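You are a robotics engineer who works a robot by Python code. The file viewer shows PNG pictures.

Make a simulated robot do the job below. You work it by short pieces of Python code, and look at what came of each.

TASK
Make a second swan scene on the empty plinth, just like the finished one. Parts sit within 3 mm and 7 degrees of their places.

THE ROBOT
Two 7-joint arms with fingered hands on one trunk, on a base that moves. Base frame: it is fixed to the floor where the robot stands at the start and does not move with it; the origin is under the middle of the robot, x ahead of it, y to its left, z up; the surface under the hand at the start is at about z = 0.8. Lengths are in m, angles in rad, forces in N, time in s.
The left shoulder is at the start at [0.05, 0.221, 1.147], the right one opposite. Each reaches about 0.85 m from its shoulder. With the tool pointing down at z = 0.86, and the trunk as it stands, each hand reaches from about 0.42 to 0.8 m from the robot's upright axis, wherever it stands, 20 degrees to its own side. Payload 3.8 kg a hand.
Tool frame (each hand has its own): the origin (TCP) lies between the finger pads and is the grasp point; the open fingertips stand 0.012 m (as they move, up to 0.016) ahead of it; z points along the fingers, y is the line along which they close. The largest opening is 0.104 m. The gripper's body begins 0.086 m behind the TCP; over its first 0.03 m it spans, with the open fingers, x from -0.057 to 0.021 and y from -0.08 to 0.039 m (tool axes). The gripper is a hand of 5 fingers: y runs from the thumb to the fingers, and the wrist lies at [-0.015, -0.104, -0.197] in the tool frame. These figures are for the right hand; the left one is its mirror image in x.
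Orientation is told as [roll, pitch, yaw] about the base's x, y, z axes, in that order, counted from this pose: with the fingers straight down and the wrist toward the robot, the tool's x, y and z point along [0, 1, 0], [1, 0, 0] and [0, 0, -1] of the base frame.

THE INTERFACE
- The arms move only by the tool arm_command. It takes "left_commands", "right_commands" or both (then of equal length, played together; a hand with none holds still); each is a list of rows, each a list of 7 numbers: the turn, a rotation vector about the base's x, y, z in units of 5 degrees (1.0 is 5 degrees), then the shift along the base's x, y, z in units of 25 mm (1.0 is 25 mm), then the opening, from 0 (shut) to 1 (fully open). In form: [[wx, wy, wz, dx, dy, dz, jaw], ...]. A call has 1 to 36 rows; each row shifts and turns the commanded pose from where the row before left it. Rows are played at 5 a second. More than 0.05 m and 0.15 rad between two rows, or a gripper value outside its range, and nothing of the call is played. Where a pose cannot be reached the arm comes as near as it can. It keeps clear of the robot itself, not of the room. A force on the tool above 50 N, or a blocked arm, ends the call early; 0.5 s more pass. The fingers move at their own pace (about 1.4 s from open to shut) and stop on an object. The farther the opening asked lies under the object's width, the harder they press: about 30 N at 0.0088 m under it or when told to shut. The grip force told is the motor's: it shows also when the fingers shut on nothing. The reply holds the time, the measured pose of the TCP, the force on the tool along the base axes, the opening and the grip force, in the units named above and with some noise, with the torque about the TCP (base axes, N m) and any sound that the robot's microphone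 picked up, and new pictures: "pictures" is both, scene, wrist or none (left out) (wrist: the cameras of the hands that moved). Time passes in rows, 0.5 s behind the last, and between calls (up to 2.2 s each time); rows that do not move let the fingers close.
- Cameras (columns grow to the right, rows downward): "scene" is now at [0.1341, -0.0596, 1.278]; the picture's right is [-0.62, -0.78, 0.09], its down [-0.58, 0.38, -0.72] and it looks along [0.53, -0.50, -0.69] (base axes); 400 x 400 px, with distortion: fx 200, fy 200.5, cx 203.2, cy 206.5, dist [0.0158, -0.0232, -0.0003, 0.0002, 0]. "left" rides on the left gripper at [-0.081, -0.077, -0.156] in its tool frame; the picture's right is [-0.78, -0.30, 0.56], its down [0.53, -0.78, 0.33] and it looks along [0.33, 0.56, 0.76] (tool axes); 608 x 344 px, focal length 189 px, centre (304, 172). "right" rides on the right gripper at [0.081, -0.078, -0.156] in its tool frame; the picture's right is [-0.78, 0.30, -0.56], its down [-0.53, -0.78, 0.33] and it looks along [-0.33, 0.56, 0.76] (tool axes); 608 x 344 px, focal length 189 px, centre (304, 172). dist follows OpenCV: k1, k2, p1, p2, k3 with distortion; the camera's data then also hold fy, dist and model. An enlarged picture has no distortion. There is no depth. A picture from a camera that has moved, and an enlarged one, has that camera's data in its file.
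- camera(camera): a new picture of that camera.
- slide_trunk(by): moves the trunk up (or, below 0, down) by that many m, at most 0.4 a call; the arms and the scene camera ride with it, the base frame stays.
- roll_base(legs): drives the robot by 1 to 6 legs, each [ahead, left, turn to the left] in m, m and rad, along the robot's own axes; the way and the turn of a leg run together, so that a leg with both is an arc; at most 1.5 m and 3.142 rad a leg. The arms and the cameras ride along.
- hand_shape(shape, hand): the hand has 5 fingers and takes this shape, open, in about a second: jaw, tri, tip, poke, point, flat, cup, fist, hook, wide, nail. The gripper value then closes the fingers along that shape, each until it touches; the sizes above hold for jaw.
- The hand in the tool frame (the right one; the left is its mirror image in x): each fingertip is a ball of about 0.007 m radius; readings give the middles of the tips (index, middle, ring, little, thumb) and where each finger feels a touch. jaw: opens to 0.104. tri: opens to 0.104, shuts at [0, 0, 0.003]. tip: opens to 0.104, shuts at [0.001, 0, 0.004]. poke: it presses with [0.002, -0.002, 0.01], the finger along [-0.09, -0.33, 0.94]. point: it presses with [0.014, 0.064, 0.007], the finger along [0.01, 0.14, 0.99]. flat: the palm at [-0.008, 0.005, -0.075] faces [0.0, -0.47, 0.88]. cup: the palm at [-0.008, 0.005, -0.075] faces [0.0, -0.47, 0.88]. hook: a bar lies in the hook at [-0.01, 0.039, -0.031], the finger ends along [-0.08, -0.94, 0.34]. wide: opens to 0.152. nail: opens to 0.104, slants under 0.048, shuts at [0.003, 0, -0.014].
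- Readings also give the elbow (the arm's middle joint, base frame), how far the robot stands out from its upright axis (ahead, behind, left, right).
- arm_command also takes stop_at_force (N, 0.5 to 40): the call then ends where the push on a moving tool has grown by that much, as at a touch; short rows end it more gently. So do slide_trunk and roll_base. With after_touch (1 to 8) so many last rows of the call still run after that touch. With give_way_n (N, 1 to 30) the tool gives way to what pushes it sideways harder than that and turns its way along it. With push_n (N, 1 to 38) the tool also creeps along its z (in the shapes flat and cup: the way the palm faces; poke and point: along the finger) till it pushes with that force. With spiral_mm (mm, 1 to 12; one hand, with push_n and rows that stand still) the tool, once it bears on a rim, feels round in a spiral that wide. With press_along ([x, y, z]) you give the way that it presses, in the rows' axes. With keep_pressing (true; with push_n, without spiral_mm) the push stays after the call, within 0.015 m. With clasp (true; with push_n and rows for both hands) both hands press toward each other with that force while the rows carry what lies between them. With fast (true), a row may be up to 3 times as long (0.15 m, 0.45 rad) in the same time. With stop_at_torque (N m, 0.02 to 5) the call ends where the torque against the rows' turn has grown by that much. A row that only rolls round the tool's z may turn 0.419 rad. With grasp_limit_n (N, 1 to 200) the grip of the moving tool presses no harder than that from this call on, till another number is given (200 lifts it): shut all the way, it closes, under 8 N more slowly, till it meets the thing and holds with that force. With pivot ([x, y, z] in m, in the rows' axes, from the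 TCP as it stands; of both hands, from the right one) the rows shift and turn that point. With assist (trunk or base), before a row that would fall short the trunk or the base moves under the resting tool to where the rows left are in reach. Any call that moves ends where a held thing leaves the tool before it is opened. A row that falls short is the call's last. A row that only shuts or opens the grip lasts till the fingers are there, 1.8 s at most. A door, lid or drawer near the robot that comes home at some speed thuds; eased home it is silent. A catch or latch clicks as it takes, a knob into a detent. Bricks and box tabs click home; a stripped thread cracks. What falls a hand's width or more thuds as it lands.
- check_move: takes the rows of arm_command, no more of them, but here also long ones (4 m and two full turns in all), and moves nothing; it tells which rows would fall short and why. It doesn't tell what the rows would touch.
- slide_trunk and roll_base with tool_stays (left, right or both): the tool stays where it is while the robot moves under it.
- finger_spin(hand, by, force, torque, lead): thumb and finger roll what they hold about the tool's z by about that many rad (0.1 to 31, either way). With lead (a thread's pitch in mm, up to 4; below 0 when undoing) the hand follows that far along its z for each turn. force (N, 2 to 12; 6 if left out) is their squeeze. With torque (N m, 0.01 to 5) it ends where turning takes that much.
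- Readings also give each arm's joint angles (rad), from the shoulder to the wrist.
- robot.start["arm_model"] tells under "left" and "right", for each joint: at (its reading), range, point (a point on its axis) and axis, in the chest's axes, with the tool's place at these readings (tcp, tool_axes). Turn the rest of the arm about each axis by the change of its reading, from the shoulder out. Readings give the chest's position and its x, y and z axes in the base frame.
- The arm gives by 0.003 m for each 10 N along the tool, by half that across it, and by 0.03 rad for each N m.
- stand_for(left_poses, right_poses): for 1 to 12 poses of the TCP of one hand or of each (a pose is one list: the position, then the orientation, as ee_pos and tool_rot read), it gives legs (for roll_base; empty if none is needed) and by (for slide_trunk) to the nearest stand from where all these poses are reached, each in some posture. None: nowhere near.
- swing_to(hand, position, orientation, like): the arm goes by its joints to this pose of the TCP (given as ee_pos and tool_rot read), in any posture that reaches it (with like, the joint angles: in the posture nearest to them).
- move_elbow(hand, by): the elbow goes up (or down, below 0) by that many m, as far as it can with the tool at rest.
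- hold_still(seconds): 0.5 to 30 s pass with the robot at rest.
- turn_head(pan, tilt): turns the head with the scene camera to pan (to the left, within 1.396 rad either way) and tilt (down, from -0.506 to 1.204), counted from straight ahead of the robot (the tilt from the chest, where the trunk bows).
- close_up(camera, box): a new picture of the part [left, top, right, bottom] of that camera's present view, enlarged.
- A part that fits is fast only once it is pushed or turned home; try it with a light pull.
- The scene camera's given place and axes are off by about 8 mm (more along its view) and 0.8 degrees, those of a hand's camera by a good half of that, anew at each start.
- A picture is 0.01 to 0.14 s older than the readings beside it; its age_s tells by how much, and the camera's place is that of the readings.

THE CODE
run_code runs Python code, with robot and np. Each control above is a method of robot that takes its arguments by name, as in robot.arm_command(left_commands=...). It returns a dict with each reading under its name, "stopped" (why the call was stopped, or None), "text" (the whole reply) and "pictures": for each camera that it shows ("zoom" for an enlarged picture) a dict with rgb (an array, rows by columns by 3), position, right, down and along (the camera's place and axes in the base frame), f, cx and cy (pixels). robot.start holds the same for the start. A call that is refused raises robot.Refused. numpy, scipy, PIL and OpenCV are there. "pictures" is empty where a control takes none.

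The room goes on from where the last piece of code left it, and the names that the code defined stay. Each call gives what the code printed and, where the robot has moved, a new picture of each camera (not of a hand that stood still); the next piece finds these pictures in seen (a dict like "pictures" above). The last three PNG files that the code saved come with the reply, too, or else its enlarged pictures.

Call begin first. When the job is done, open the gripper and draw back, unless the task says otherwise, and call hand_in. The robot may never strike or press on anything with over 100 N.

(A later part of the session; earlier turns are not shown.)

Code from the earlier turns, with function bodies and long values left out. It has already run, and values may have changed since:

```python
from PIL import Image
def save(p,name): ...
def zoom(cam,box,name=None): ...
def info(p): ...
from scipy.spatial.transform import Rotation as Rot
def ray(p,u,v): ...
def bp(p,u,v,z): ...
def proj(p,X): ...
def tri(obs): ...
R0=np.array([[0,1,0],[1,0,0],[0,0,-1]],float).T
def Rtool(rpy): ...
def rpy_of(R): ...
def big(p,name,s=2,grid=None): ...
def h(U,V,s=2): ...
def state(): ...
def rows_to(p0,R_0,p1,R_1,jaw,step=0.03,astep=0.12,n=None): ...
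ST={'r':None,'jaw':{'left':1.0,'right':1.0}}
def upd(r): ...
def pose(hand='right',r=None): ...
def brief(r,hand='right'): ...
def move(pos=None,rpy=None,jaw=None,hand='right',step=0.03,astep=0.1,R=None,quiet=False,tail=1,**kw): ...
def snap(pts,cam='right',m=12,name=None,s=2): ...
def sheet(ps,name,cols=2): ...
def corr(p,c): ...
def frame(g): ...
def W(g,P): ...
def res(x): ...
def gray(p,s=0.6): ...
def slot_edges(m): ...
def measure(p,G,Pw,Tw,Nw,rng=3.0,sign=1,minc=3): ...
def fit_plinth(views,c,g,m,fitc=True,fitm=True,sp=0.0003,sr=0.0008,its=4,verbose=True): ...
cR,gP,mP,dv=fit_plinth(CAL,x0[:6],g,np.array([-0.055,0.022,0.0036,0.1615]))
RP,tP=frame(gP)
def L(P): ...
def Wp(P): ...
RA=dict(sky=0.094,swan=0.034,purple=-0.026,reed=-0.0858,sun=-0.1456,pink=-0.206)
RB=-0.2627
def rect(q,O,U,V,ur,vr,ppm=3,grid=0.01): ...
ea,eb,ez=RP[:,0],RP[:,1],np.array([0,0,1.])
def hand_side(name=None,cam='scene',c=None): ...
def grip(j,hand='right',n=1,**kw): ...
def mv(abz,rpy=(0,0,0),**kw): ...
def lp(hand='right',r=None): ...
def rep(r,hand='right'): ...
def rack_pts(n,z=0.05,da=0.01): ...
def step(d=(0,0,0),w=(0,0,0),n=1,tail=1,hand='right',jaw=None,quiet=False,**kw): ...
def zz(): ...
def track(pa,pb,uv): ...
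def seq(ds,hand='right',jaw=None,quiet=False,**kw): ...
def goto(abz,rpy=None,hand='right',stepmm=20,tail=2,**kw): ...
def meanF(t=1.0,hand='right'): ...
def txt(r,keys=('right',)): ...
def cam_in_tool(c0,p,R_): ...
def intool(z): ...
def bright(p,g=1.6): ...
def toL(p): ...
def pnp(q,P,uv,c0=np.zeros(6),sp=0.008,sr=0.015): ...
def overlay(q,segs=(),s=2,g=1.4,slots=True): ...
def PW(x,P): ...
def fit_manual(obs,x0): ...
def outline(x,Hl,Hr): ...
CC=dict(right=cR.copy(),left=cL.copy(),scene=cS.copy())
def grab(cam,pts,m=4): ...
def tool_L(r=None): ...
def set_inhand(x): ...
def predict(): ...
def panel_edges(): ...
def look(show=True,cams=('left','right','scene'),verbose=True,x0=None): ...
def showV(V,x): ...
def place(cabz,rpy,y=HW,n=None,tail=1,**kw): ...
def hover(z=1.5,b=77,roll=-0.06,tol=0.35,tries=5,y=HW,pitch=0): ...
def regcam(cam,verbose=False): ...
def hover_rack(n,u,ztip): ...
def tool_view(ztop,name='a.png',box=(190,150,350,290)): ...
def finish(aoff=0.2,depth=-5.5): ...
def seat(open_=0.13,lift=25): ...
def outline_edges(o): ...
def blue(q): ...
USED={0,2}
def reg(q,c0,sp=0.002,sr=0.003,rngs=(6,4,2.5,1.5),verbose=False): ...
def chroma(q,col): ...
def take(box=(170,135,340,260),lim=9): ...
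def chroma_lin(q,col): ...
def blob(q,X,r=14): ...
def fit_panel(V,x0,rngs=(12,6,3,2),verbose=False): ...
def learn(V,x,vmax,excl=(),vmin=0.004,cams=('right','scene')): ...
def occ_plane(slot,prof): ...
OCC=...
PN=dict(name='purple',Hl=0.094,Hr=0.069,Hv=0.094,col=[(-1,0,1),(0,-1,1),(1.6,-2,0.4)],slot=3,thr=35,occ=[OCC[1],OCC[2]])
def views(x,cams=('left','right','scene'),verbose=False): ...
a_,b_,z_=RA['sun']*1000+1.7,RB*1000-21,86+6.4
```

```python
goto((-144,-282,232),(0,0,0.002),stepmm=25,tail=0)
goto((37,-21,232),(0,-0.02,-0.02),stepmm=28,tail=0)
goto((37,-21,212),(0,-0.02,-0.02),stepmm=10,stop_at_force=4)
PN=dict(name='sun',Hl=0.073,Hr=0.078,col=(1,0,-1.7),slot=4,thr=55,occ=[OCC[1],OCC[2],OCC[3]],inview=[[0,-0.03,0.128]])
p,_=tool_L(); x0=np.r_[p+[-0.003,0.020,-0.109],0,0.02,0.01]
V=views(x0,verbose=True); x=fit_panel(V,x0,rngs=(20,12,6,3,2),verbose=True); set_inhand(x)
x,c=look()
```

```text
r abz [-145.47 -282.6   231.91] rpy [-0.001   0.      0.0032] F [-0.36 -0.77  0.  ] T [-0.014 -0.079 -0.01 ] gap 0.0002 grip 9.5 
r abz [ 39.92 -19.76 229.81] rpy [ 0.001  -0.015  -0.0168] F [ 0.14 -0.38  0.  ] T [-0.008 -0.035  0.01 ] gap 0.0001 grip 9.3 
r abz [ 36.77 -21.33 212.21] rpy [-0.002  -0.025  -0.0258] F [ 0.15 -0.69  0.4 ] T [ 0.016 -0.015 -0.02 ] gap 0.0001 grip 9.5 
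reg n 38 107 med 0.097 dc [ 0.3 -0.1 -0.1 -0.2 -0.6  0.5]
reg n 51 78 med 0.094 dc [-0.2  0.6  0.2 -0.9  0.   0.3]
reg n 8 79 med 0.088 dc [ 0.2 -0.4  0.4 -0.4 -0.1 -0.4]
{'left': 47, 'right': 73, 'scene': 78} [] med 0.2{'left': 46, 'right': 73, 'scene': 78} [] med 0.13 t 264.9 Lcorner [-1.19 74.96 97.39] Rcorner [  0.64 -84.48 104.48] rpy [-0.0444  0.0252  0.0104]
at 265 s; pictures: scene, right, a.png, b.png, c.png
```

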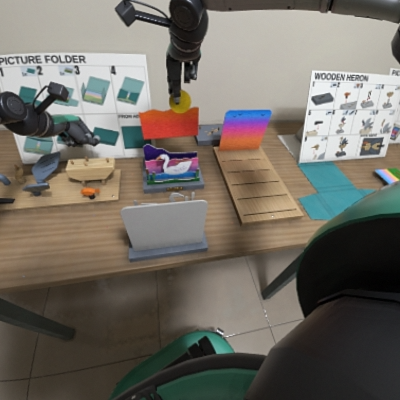

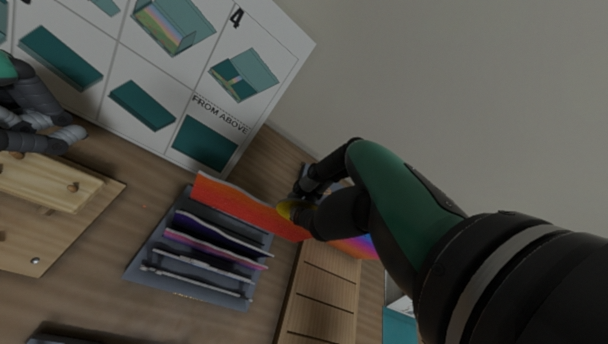

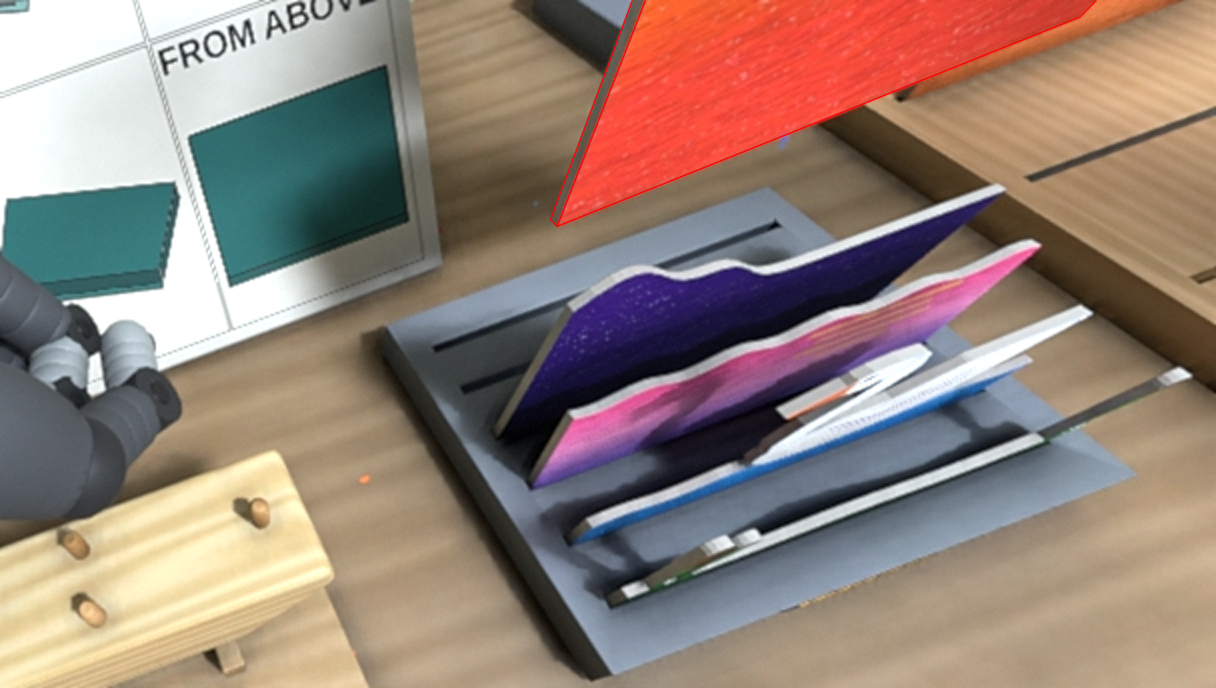

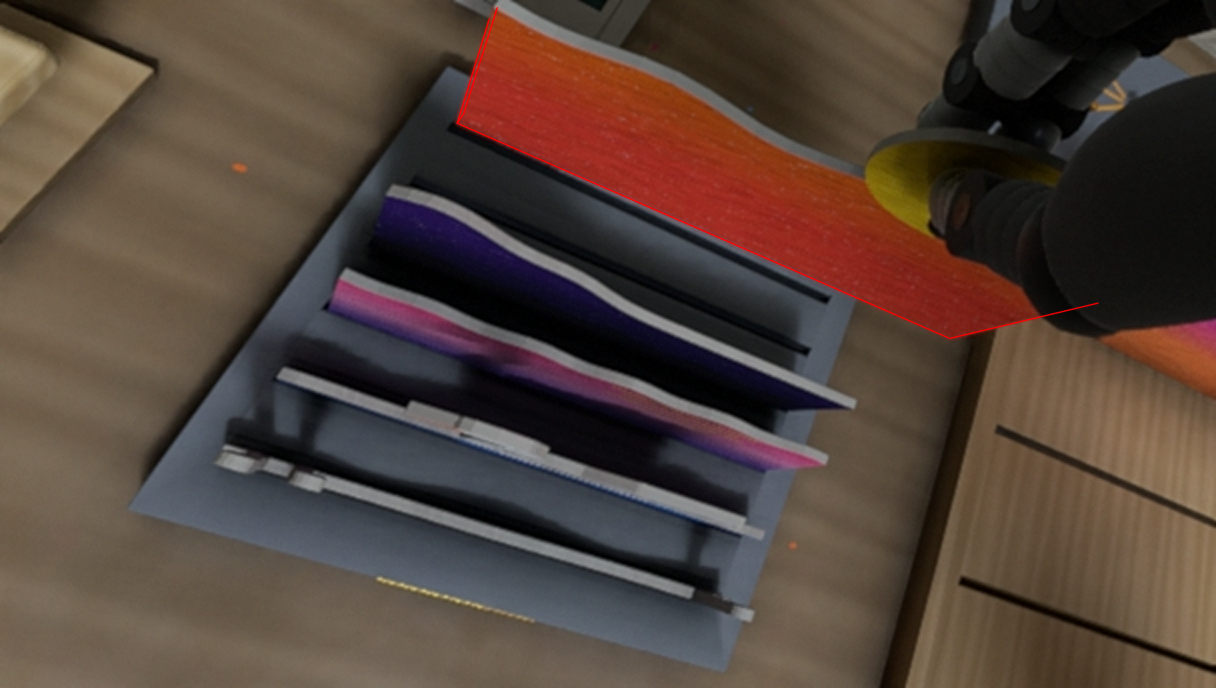

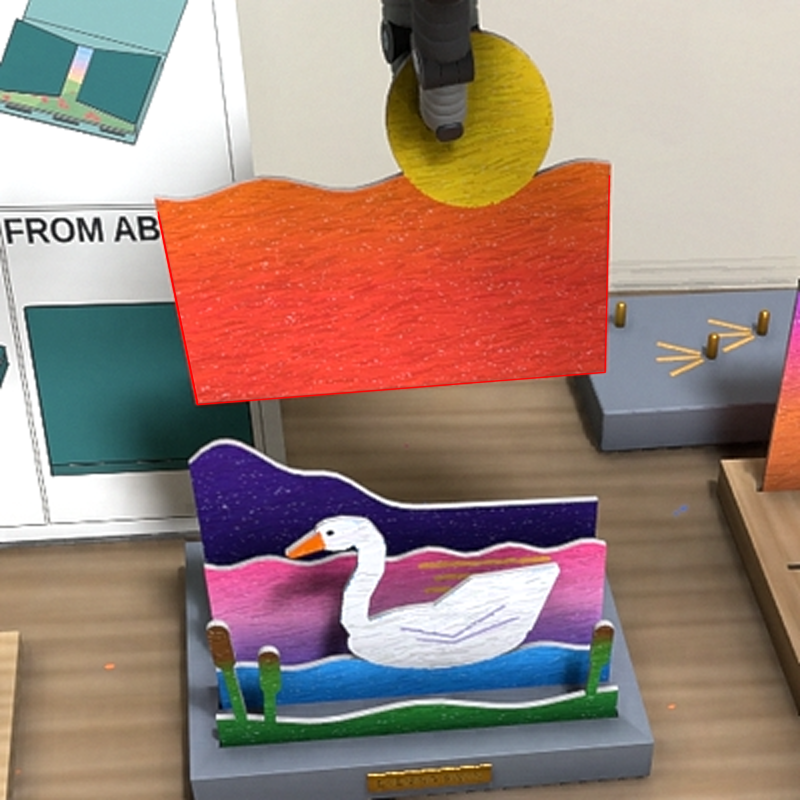

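```python
place((0,77,90),(-0.05,0,0),quiet=True); x,c=look(show=False)
place((0,77,65),(-0.05,0,0),stop_at_force=3,quiet=True); x,c=look(show=False)
learn(PN['V'],x,0.135,excl=[(-0.036,-0.005)],vmin=0.070)
place((0,77,10),(-0.05,0,0),stop_at_force=3); x,c=look(show=False)
x,c,ok=hover(z=1.8,tol=0.3,tries=7,roll=-0.05)
if ok:
    seq([(0,0,-2.2)]*2+[(0,0,0)],stop_at_force=3)
    x,c=look()
else: showV(PN['V'],x)
```

```text
{'left': 62, 'right': 72, 'scene': 78} [] med 0.25 t 265.7 Lcorner [-1.23 77.54 89.97] Rcorner [ -0.75 -81.87  97.72] rpy [-0.0486  0.0014  0.003 ]
{'left': 63, 'right': 73, 'scene': 60} [] med 0.17 t 267.1 Lcorner [ 1.65 76.37 66.32] Rcorner [  1.49 -83.04  74.11] rpy [-0.0488  0.0033 -0.0012]
{'right': 28, 'scene': 44}
r abz [ 33.91 -18.76 124.91] rpy [-0.009  -0.053  -0.0328] F [ 0.93 -0.51  0.6 ] T [0.003 0.022 0.02 ] gap 0.0001 grip 10.8 
{'left': 24, 'right': 71, 'scene': 52} [] med 0.14 t 269.9 Lcorner [-0.23 77.02  8.77] Rcorner [ -0.06 -82.36  17.24] rpy [-0.0531 -0.0041  0.0013]
{'left': 24, 'right': 67, 'scene': 43} [] med 0.19 t 270.5 Lcorner [ 0.23 75.69  1.18] Rcorner [  0.57 -83.67   9.93] rpy [-0.0548 -0.0053  0.0024]
r abz [ 32.89 -17.42 112.51] rpy [-0.009  -0.053  -0.0328] F [-0.52 -0.62 -0.4 ] T [ 0.004 -0.041  0.   ] gap 0.0001 grip 10.3 
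{'left': 17, 'right': 61, 'scene': 41} [] med 0.12 t 271.4 Lcorner [ 0.39 76.1  -3.53] Rcorner [  0.09 -83.28   4.98] rpy [-0.0533 -0.011  -0.0013]
at 271 s; pictures: scene, right, a.png, b.png, c.png
```

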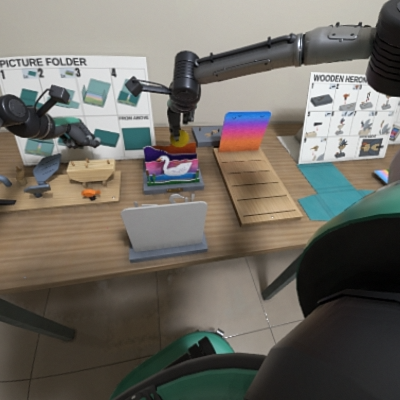

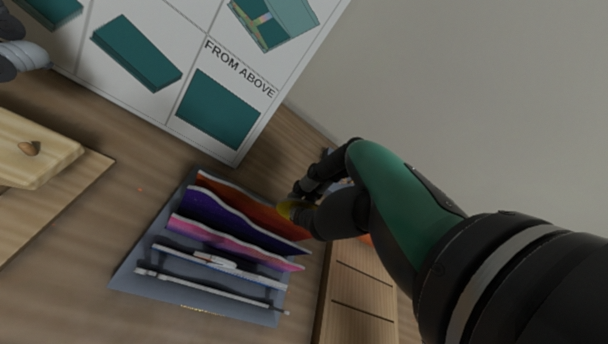

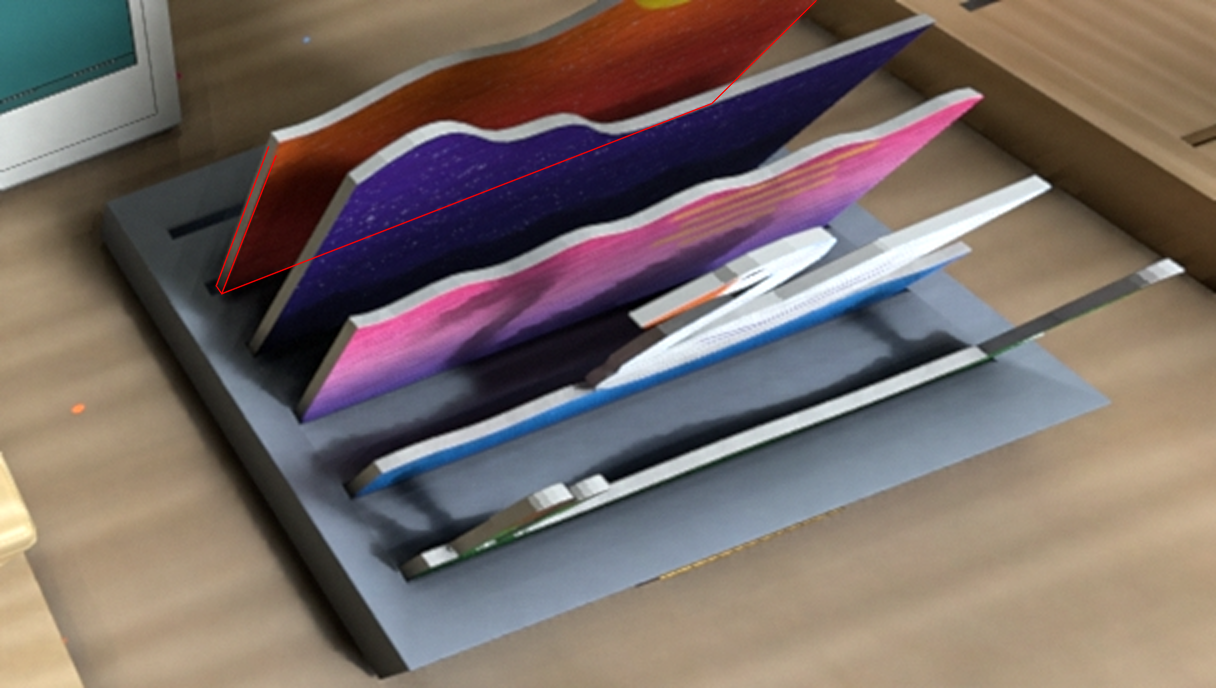

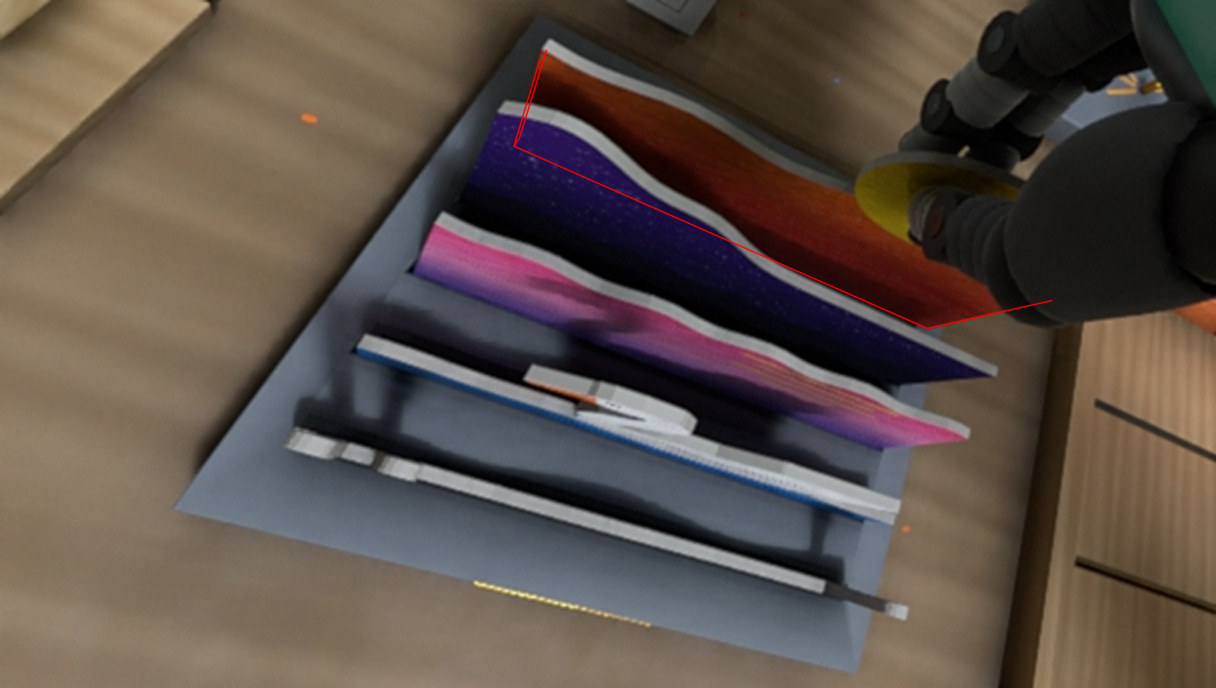

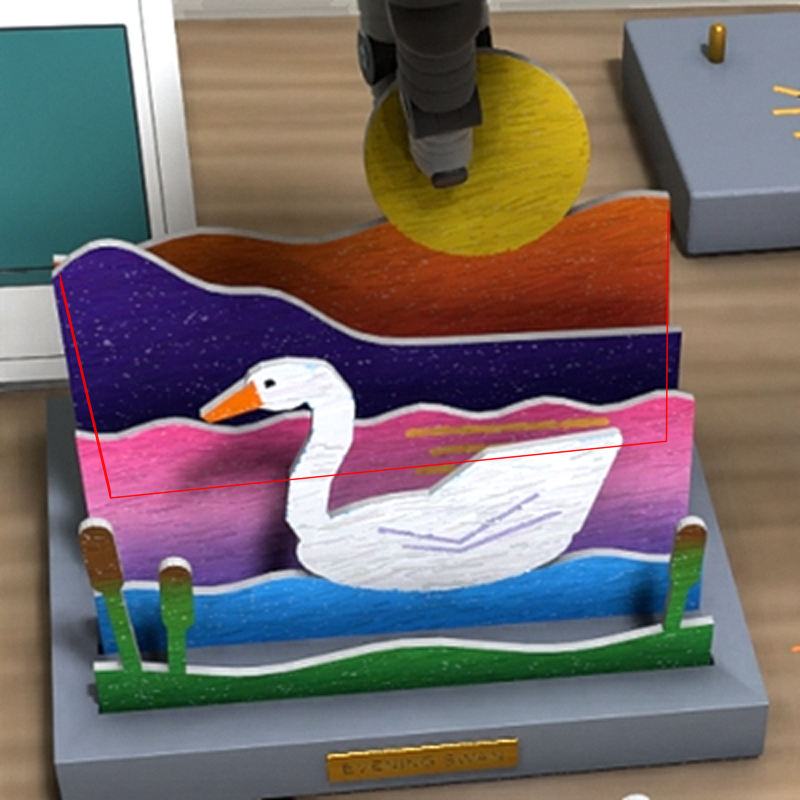

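```python
print(finish(aoff=0.1,depth=-5.0))
```

```text
r abz [ 33.73 -15.95 111.71] rpy [-0.005  -0.036  -0.0328] F [-0.75 -0.27 -1.  ] T [-0.028 -0.01  -0.01 ] gap 0.0001 grip 9.7 
{'left': 18, 'right': 62, 'scene': 40} [] med 0.16 t 272.3 Lcorner [ 0.11 78.85 -4.51] Rcorner [ -0.02 -80.51   4.22] rpy [-0.0547  0.0008 -0.0009]
r abz [ 33.64 -15.98 111.71] rpy [-0.005  -0.036  -0.0328] F [-0.24  0.66 -0.9 ] T [-0.008 -0.035  0.01 ] gap 0.0001 grip 10.0 
{'left': 18, 'right': 63, 'scene': 40} [] med 0.13 t 272.9 Lcorner [ 0.21 78.95 -4.34] Rcorner [ -0.02 -80.42   4.16] rpy [-0.0533 -0.001  -0.0014]
r abz [ 33.73 -14.77 111.71] rpy [ 0.003  -0.039  -0.0338] F [ 0.82 -1.08  0.2 ] T [-0.031 -0.033 -0.01 ] gap 0.0001 grip 10.0 
{'left': 18, 'right': 57, 'scene': 40} [] med 0.16 t 273.5 Lcorner [ 0.23 80.5  -4.93] Rcorner [  0.2 -78.9   3.1] rpy [-0.0503  0.0066 -0.0005]
r abz [ 34.28 -21.81 107.21] rpy [ 0.051  -0.045  -0.0348] F [-0.2  -0.61  0.2 ] T [-0.003  0.009 -0.01 ] gap 0.0001 grip 10.0 
{'left': 16, 'right': 41, 'scene': 39} [] med 0.13 t 274.5 Lcorner [-0.08 79.29 -5.69] Rcorner [  0.21 -80.31  -6.16] rpy [0.0029 0.002  0.0019]
True
at 275 s; pictures: scene, right, a.png, b.png, c.png
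```

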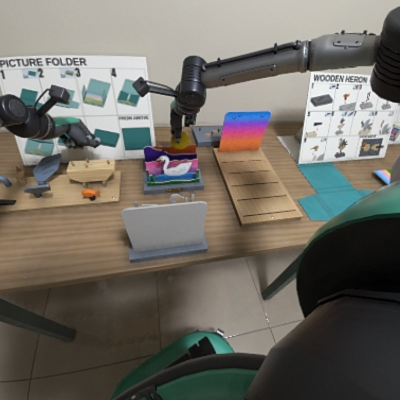

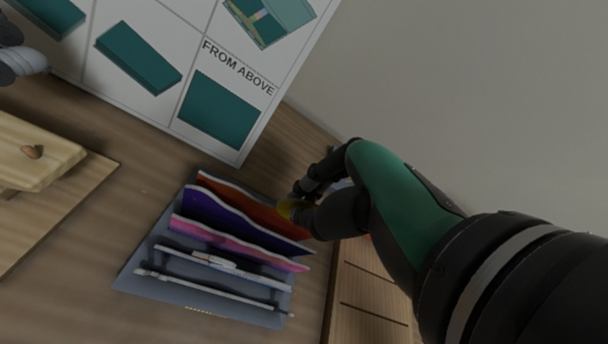

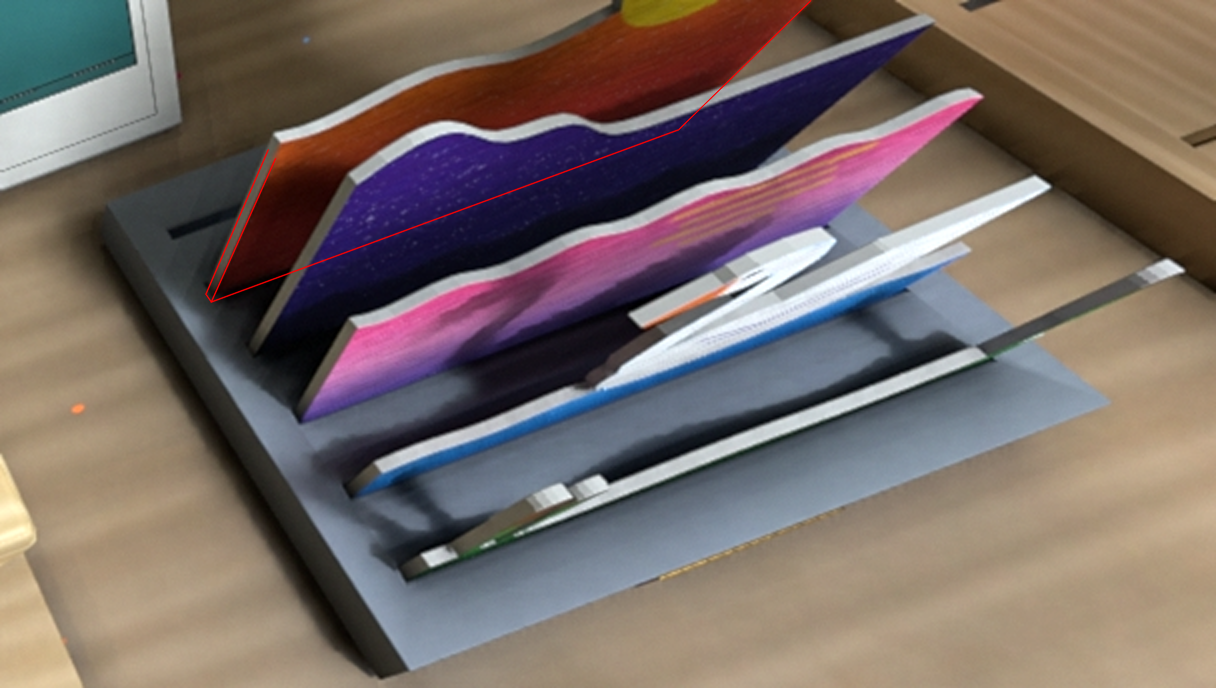

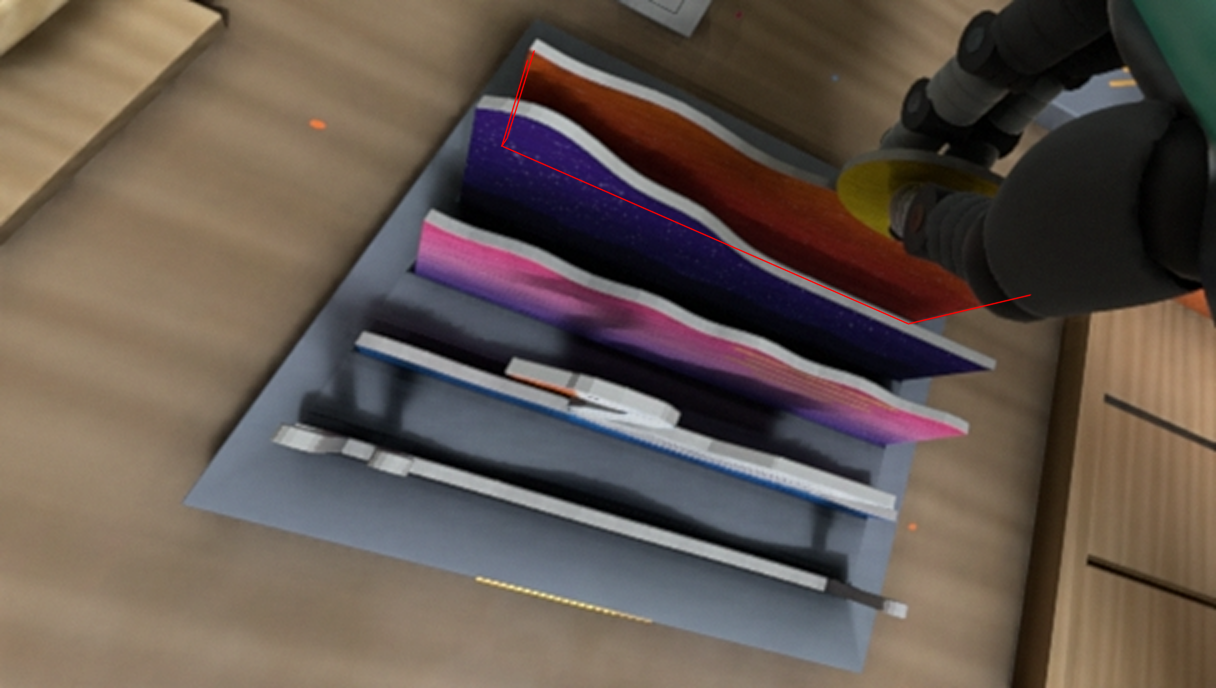

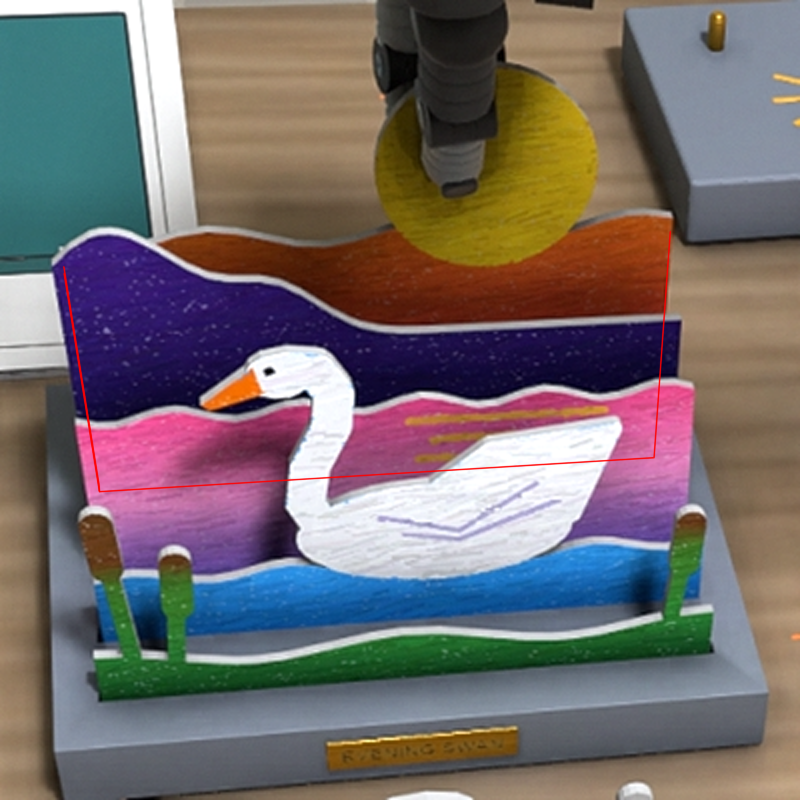

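```python
seat(open_=0.17,lift=45); USED.add(4)
```

```text
r abz [ 34.65 -19.34  97.91] rpy [ 0.051  -0.045  -0.0348] F [ 0.01 -0.32  0.8 ] T [-0.026  0.012  0.01 ] gap 0.0001 grip 10.0 stopped in row 7 (right hand): the force on the tool changed by as much as was asked; the commanded pose now lies on the row's line, as far along as the tool got
{'left': 15, 'right': 38, 'scene': 28} [] med 0.18 t 276.5 Lcorner [  0.94  79.96 -12.57] Rcorner [  0.43 -79.64 -12.36] rpy [-0.0013 -0.005  -0.0032]
r abz [ 34.65 -19.34  97.41] rpy [ 0.051  -0.045  -0.0348] F [-0.39  0.49  0.3 ] T [ 0.034  0.023 -0.01 ] gap 0.0167 grip 0.2 
None
r abz [ 33.8  -21.67 142.01] rpy [ 0.051  -0.045  -0.0348] F [ 1.11 -0.13 -0.8 ] T [ 0.007 -0.019  0.   ] gap 0.0167 grip 0.0 
{'left': 16, 'right': 43, 'scene': 28} [] med 0.18 t 280.7 Lcorner [  0.94  79.93 -12.55] Rcorner [  0.51 -79.67 -12.42] rpy [-0.0008 -0.0157 -0.0027]
at 281 s; pictures: scene, right, a.png, b.png, c.png
```

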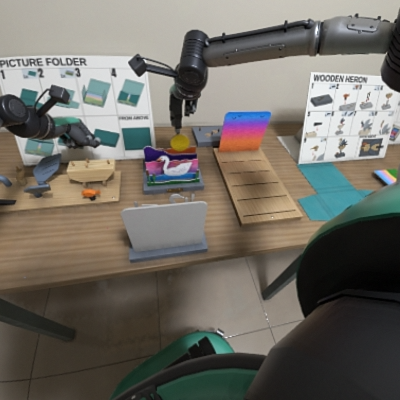

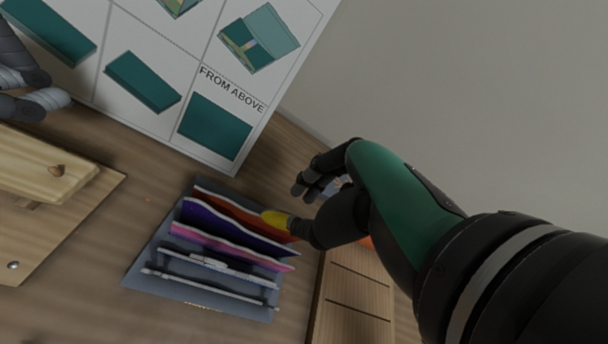

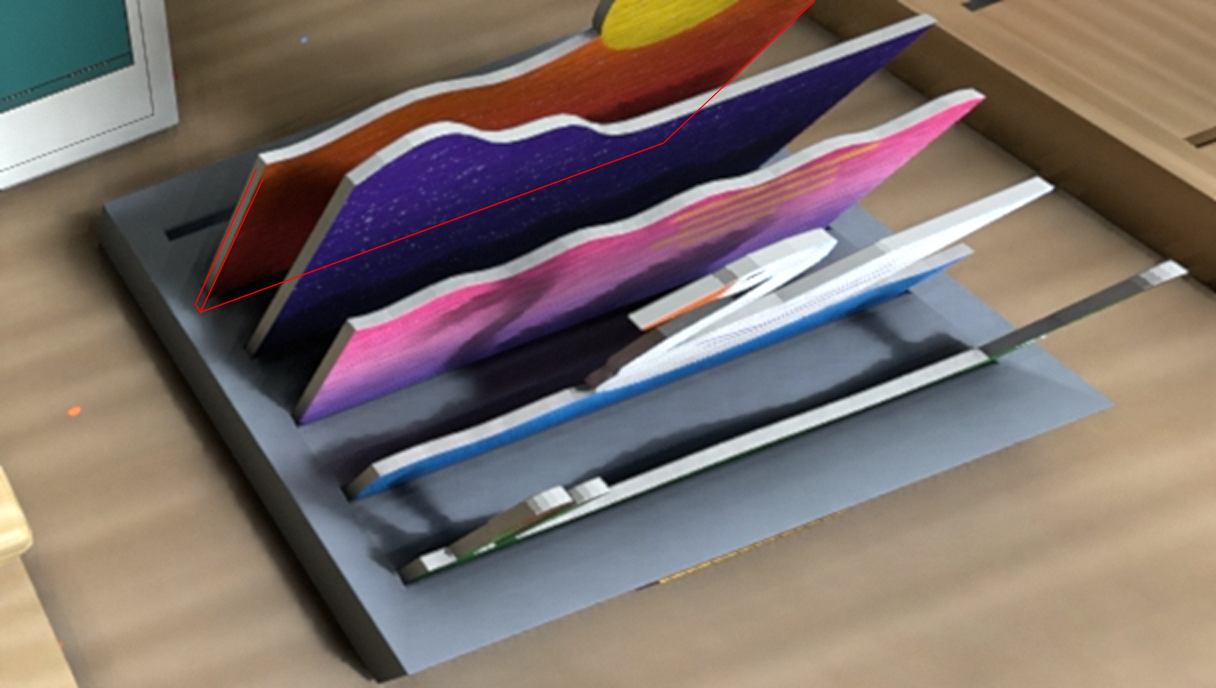

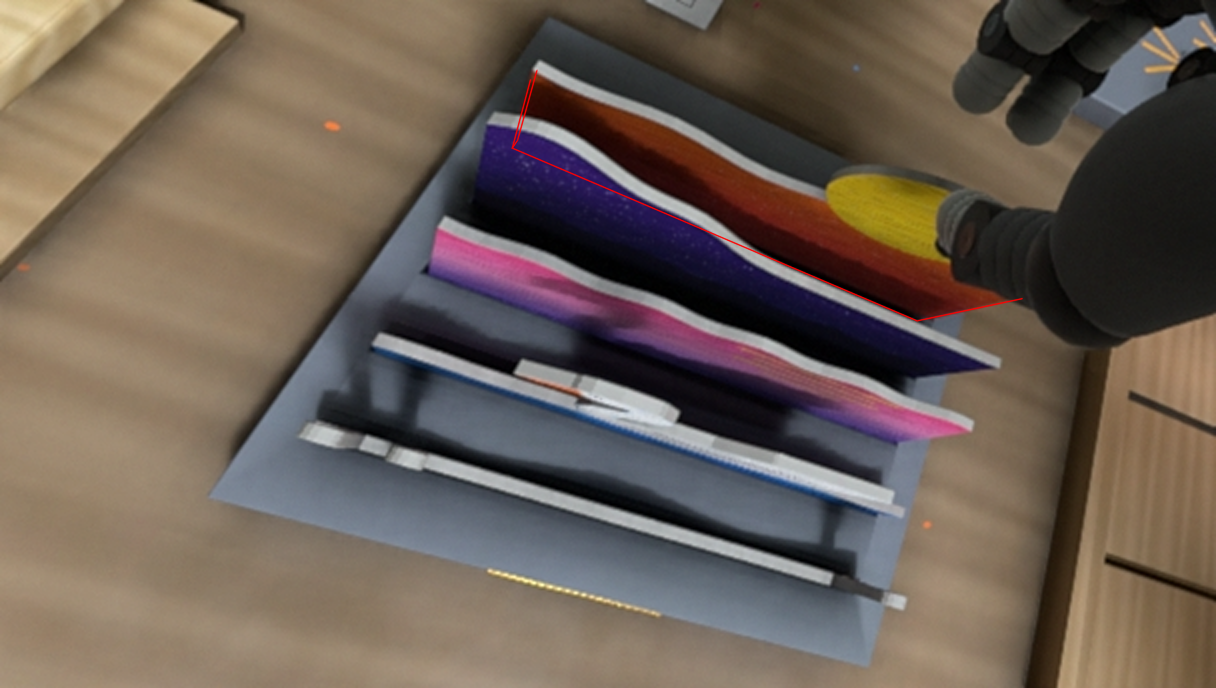

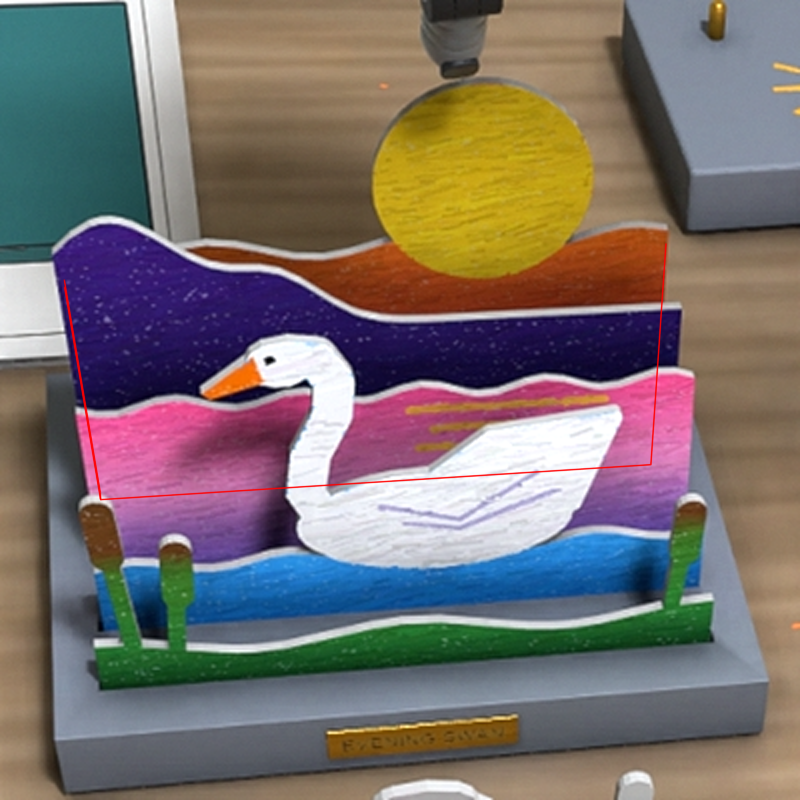

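```python
for k in ('left','scene'): CC[k]=PN['c'][k]
goto((34,-21,205),(0,0,0.002),stepmm=25,tail=0)
goto((40,-262,205),(0,0,0.002),stepmm=25,tail=2)
upd(state())
zs=snap(Wp([[RA['sky'],RB+b,z] for b in(-0.09,0.09) for z in (0,0.165)]),m=4)
im=rect(corr(zs,cR),Wp([RA['sky'],RB,0]),-eb,ez,(-0.1,0.1),(-0.01,0.17),ppm=3)
qs=corr(toL(zoom('scene',[210,100,285,160])),CC['scene'])
im2=rect(qs,[RA['sky'],RB,0],[0,-1,0],[0,0,1],(-0.1,0.1),(-0.01,0.17),ppm=3)
Image.fromarray(np.hstack([im,im2])).save('a.png')
p0,Ra=pose(); rows=[]; pp=p0
for t in [(95.7,-262,200),(95.7,-262,140),(95.7,-262,290),(58,0,290),(55,0,145)]:
    rows+=rows_to(pp,Ra,Wp(np.array(t)/1000),Ra,0.15,n=2); pp=Wp(np.array(t)/1000)
print(robot.check_move(right_commands=rows)['text'])
```

```text
r abz [ 33.03 -20.14 205.41] rpy [ 0.007  -0.001   0.0032] F [ 1.53 -0.4   0.  ] T [ 0.007 -0.019 -0.02 ] gap 0.0168 grip 0.1 
r abz [  39.75 -260.95  207.91] rpy [-0.007   0.004   0.0022] F [-0.15 -0.16  0.8 ] T [-0.016  0.015  0.03 ] gap 0.0168 grip 0.0 
every row is in reach
right fingertips at the last pose, as now bent (base frame): [[0.662, -0.279, 0.958], [0.656, -0.295, 0.958], [0.629, -0.302, 1.017], [0.624, -0.312, 1.023], [0.628, -0.276, 0.959]]
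at 285 s; pictures: scene, right, a.png
```

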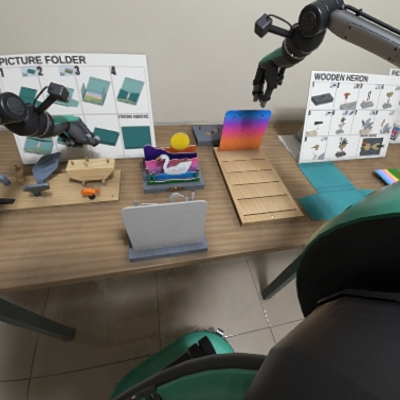

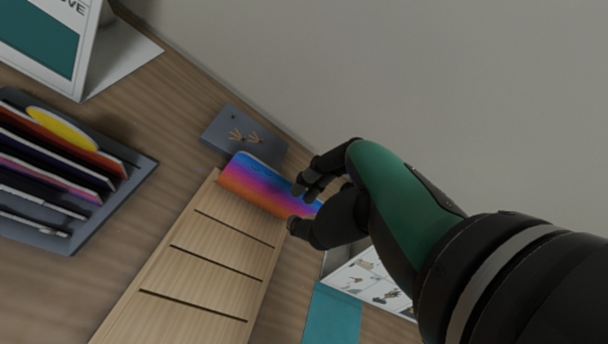

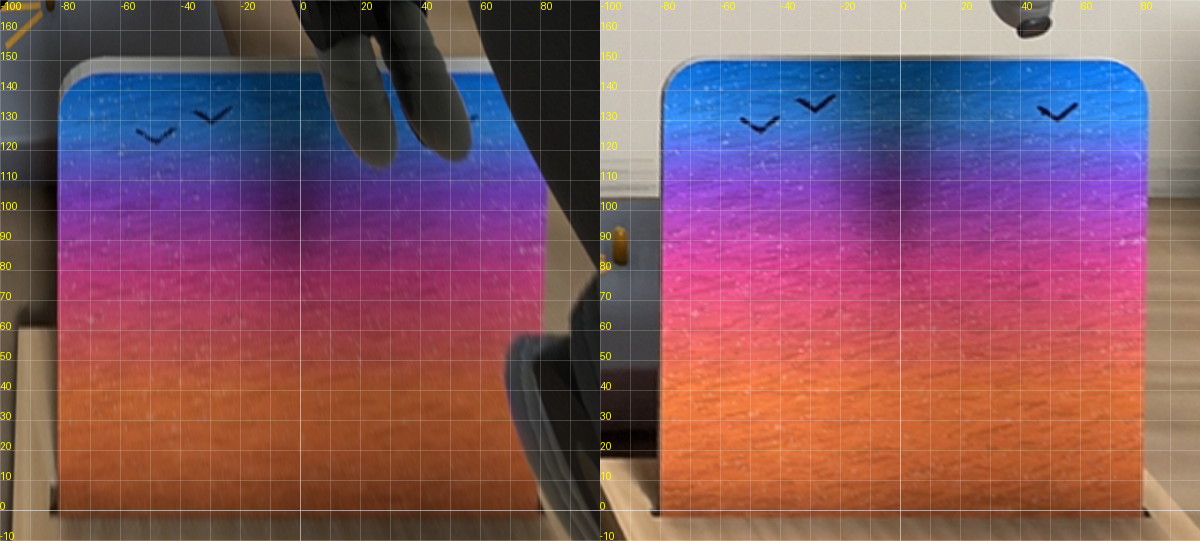

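```python
grip(0.21)
goto((93.5,-262.7,200),(0,0,0.002),stepmm=20,tail=1)
goto((93.5,-262.7,175),(0,0,0.002),stepmm=12,stop_at_force=3)
goto((93.5,-262.7,140),(0,0,0.002),stepmm=8,stop_at_force=3); print(ST['r'].get('right_touch'))
tool_view(-0.014)
```

```text
r abz [  92.68 -263.34  198.71] rpy [0.003  0.004  0.0032] F [ 0.03  0.22 -0.5 ] T [-0.013  0.006  0.   ] gap 0.02 grip 0.1 
r abz [  95.5  -262.62  174.01] rpy [-0.003  -0.006   0.0032] F [-0.13  0.06  0.1 ] T [ 0.01  -0.028  0.01 ] gap 0.02 grip 0.0 
r abz [  94.56 -263.82  139.71] rpy [ 0.      0.002  -0.0058] F [-0.2   0.25 -0.1 ] T [-0.006 -0.013  0.01 ] gap 0.02 grip 0.1 
None
at 290 s; pictures: scene, right, a.png
```

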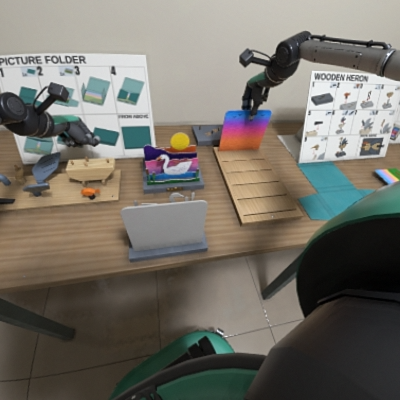

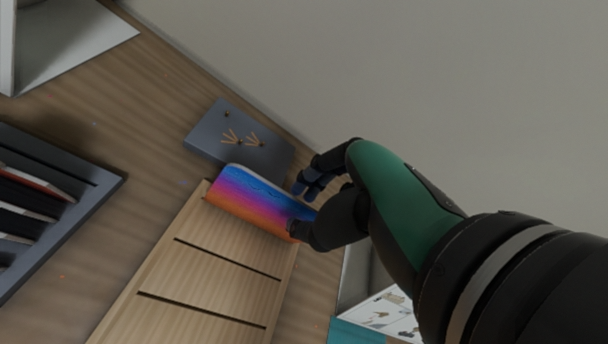

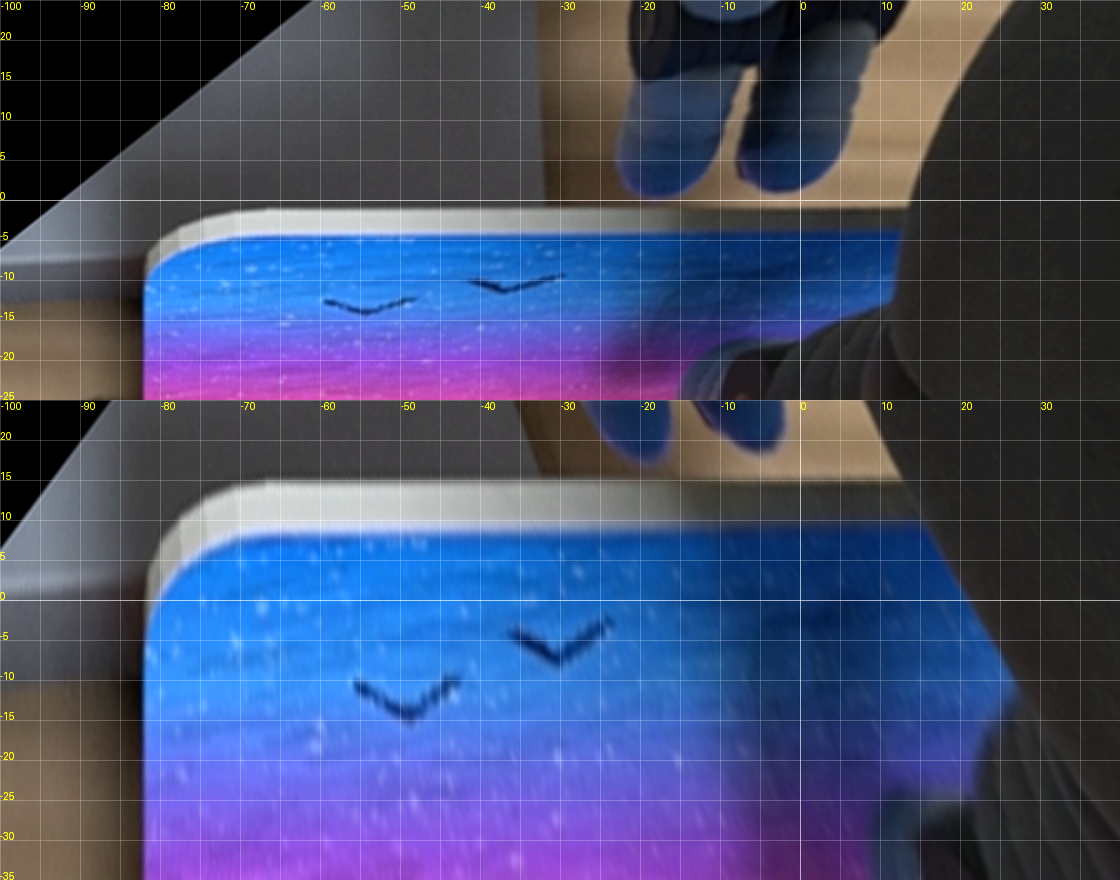

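```python
take(box=(180,145,350,265),lim=12)
```

```text
r abz [  94.56 -263.82  139.71] rpy [ 0.002   0.001  -0.0098] F [0.59 0.43 0.3 ] T [ 0.029 -0.021 -0.07 ] gap 0.0 grip 12.6 
[[0.0093, -0.001, 0.0039], [-0.0088, -0.001, 0.0024], None, None, [-0.0003, -0.0044, 0.0032]]
r abz [  94.24 -265.    161.31] rpy [0.     0.003  0.0012] F [ 0.07 -0.19 -1.  ] T [-0.003 -0.022  0.01 ] gap 0.0 grip 12.1 
[[0.0068, -0.0036, 0.0034], [-0.0101, 0.0021, 0.0028], None, None, [-0.0003, -0.0042, 0.0034]]
r abz [  94.89 -263.27  177.31] rpy [0.     0.003  0.0012] F [ 0.38  0.14 -0.1 ] T [-0.031 -0.033  0.04 ] gap 0.0 grip 11.6 
[[0.0065, -0.0032, 0.0044], [-0.0098, 0.0022, 0.0038], None, None, [0.0001, -0.0039, 0.0034]]
at 295 s; pictures: scene, right, a.png
```

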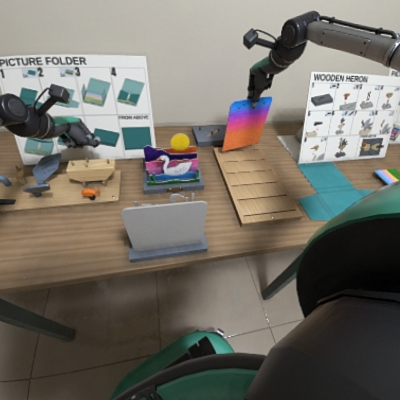

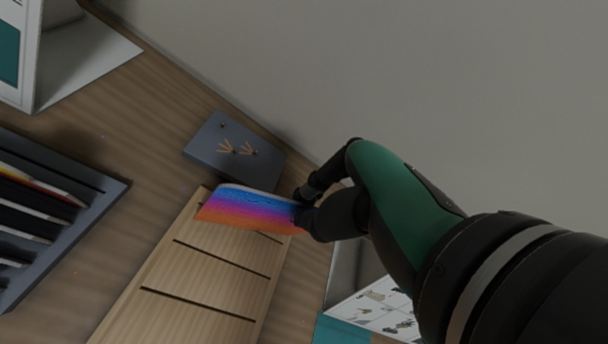

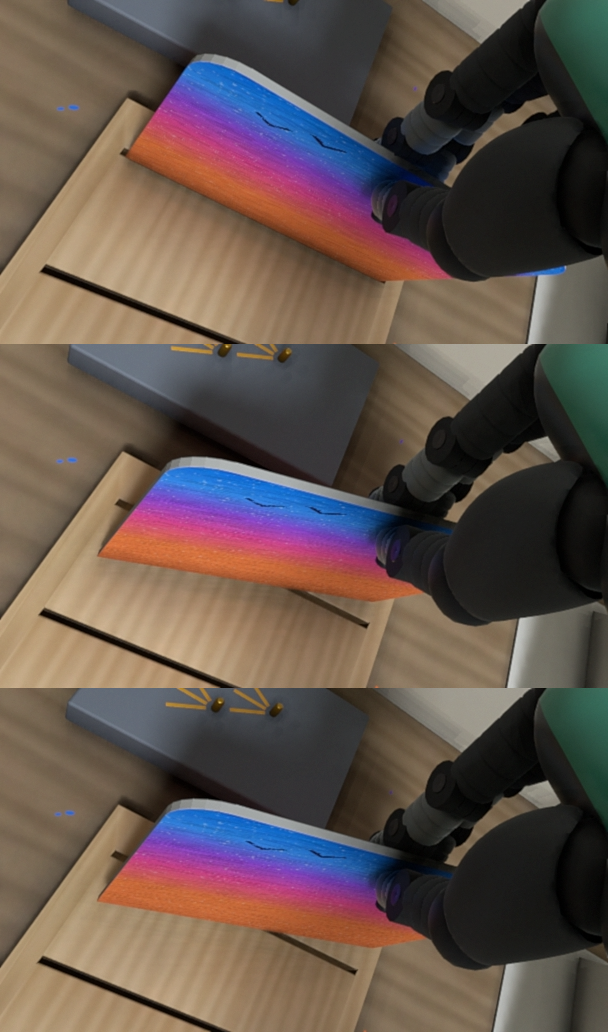

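```python
B3=(180,145,350,265)
p0,Ra=pose(); rows=[]; pp=p0; Rb=RP@Rot.from_euler('xyz',[0,-0.03,-0.3]).as_matrix()@R0; Rr=Ra
for t in [(93,-262,290),(60,0,290),(57,0,145)]:
    rows+=rows_to(pp,Rr,Wp(np.array(t)/1000),Rb,0,n=3); pp=Wp(np.array(t)/1000); Rr=Rb
print(robot.check_move(right_commands=rows)['text'])
zs_=[zoom('right',B3)]
r=goto((93,-262,225),(0,0,-0.28),stepmm=12,grasp_limit_n=10); print(r.get('right_touch')); zs_.append(zoom('right',B3))
r=meanF(1.0); print(r.get('right_touch')); zs_.append(zoom('right',B3))
Image.fromarray(np.vstack([bright(z,1.3) for z in zs_])).save('a.png')
```

```text
every row is in reach
right fingertips at the last pose, as now bent (base frame): [[0.65, -0.275, 0.96], [0.644, -0.292, 0.961], [0.623, -0.296, 1.029], [0.615, -0.305, 1.035], [0.636, -0.277, 0.961]]
r abz [  92.45 -263.31  225.11] rpy [ 0.     -0.002  -0.2888] F [ 0.58 -0.43 -0.4 ] T [-0.009 -0.003 -0.01 ] gap 0.0 grip 10.1 
[[0.0083, -0.0009, 0.0037], [-0.01, 0.0016, 0.0029], None, None, [0.0011, -0.0034, 0.0032]]
r abz [  92.33 -263.25  224.91] rpy [-0.003   0.     -0.2868] F [-0.09  0.82 -0.5 ] T [ 0.006  0.013 -0.01 ] gap 0.0 grip 9.9 
[[0.0085, -0.0016, 0.0037], [-0.009, 0.002, 0.0037], None, None, [0.0018, -0.0034, 0.003]]
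at 297 s; pictures: scene, right, a.png
```

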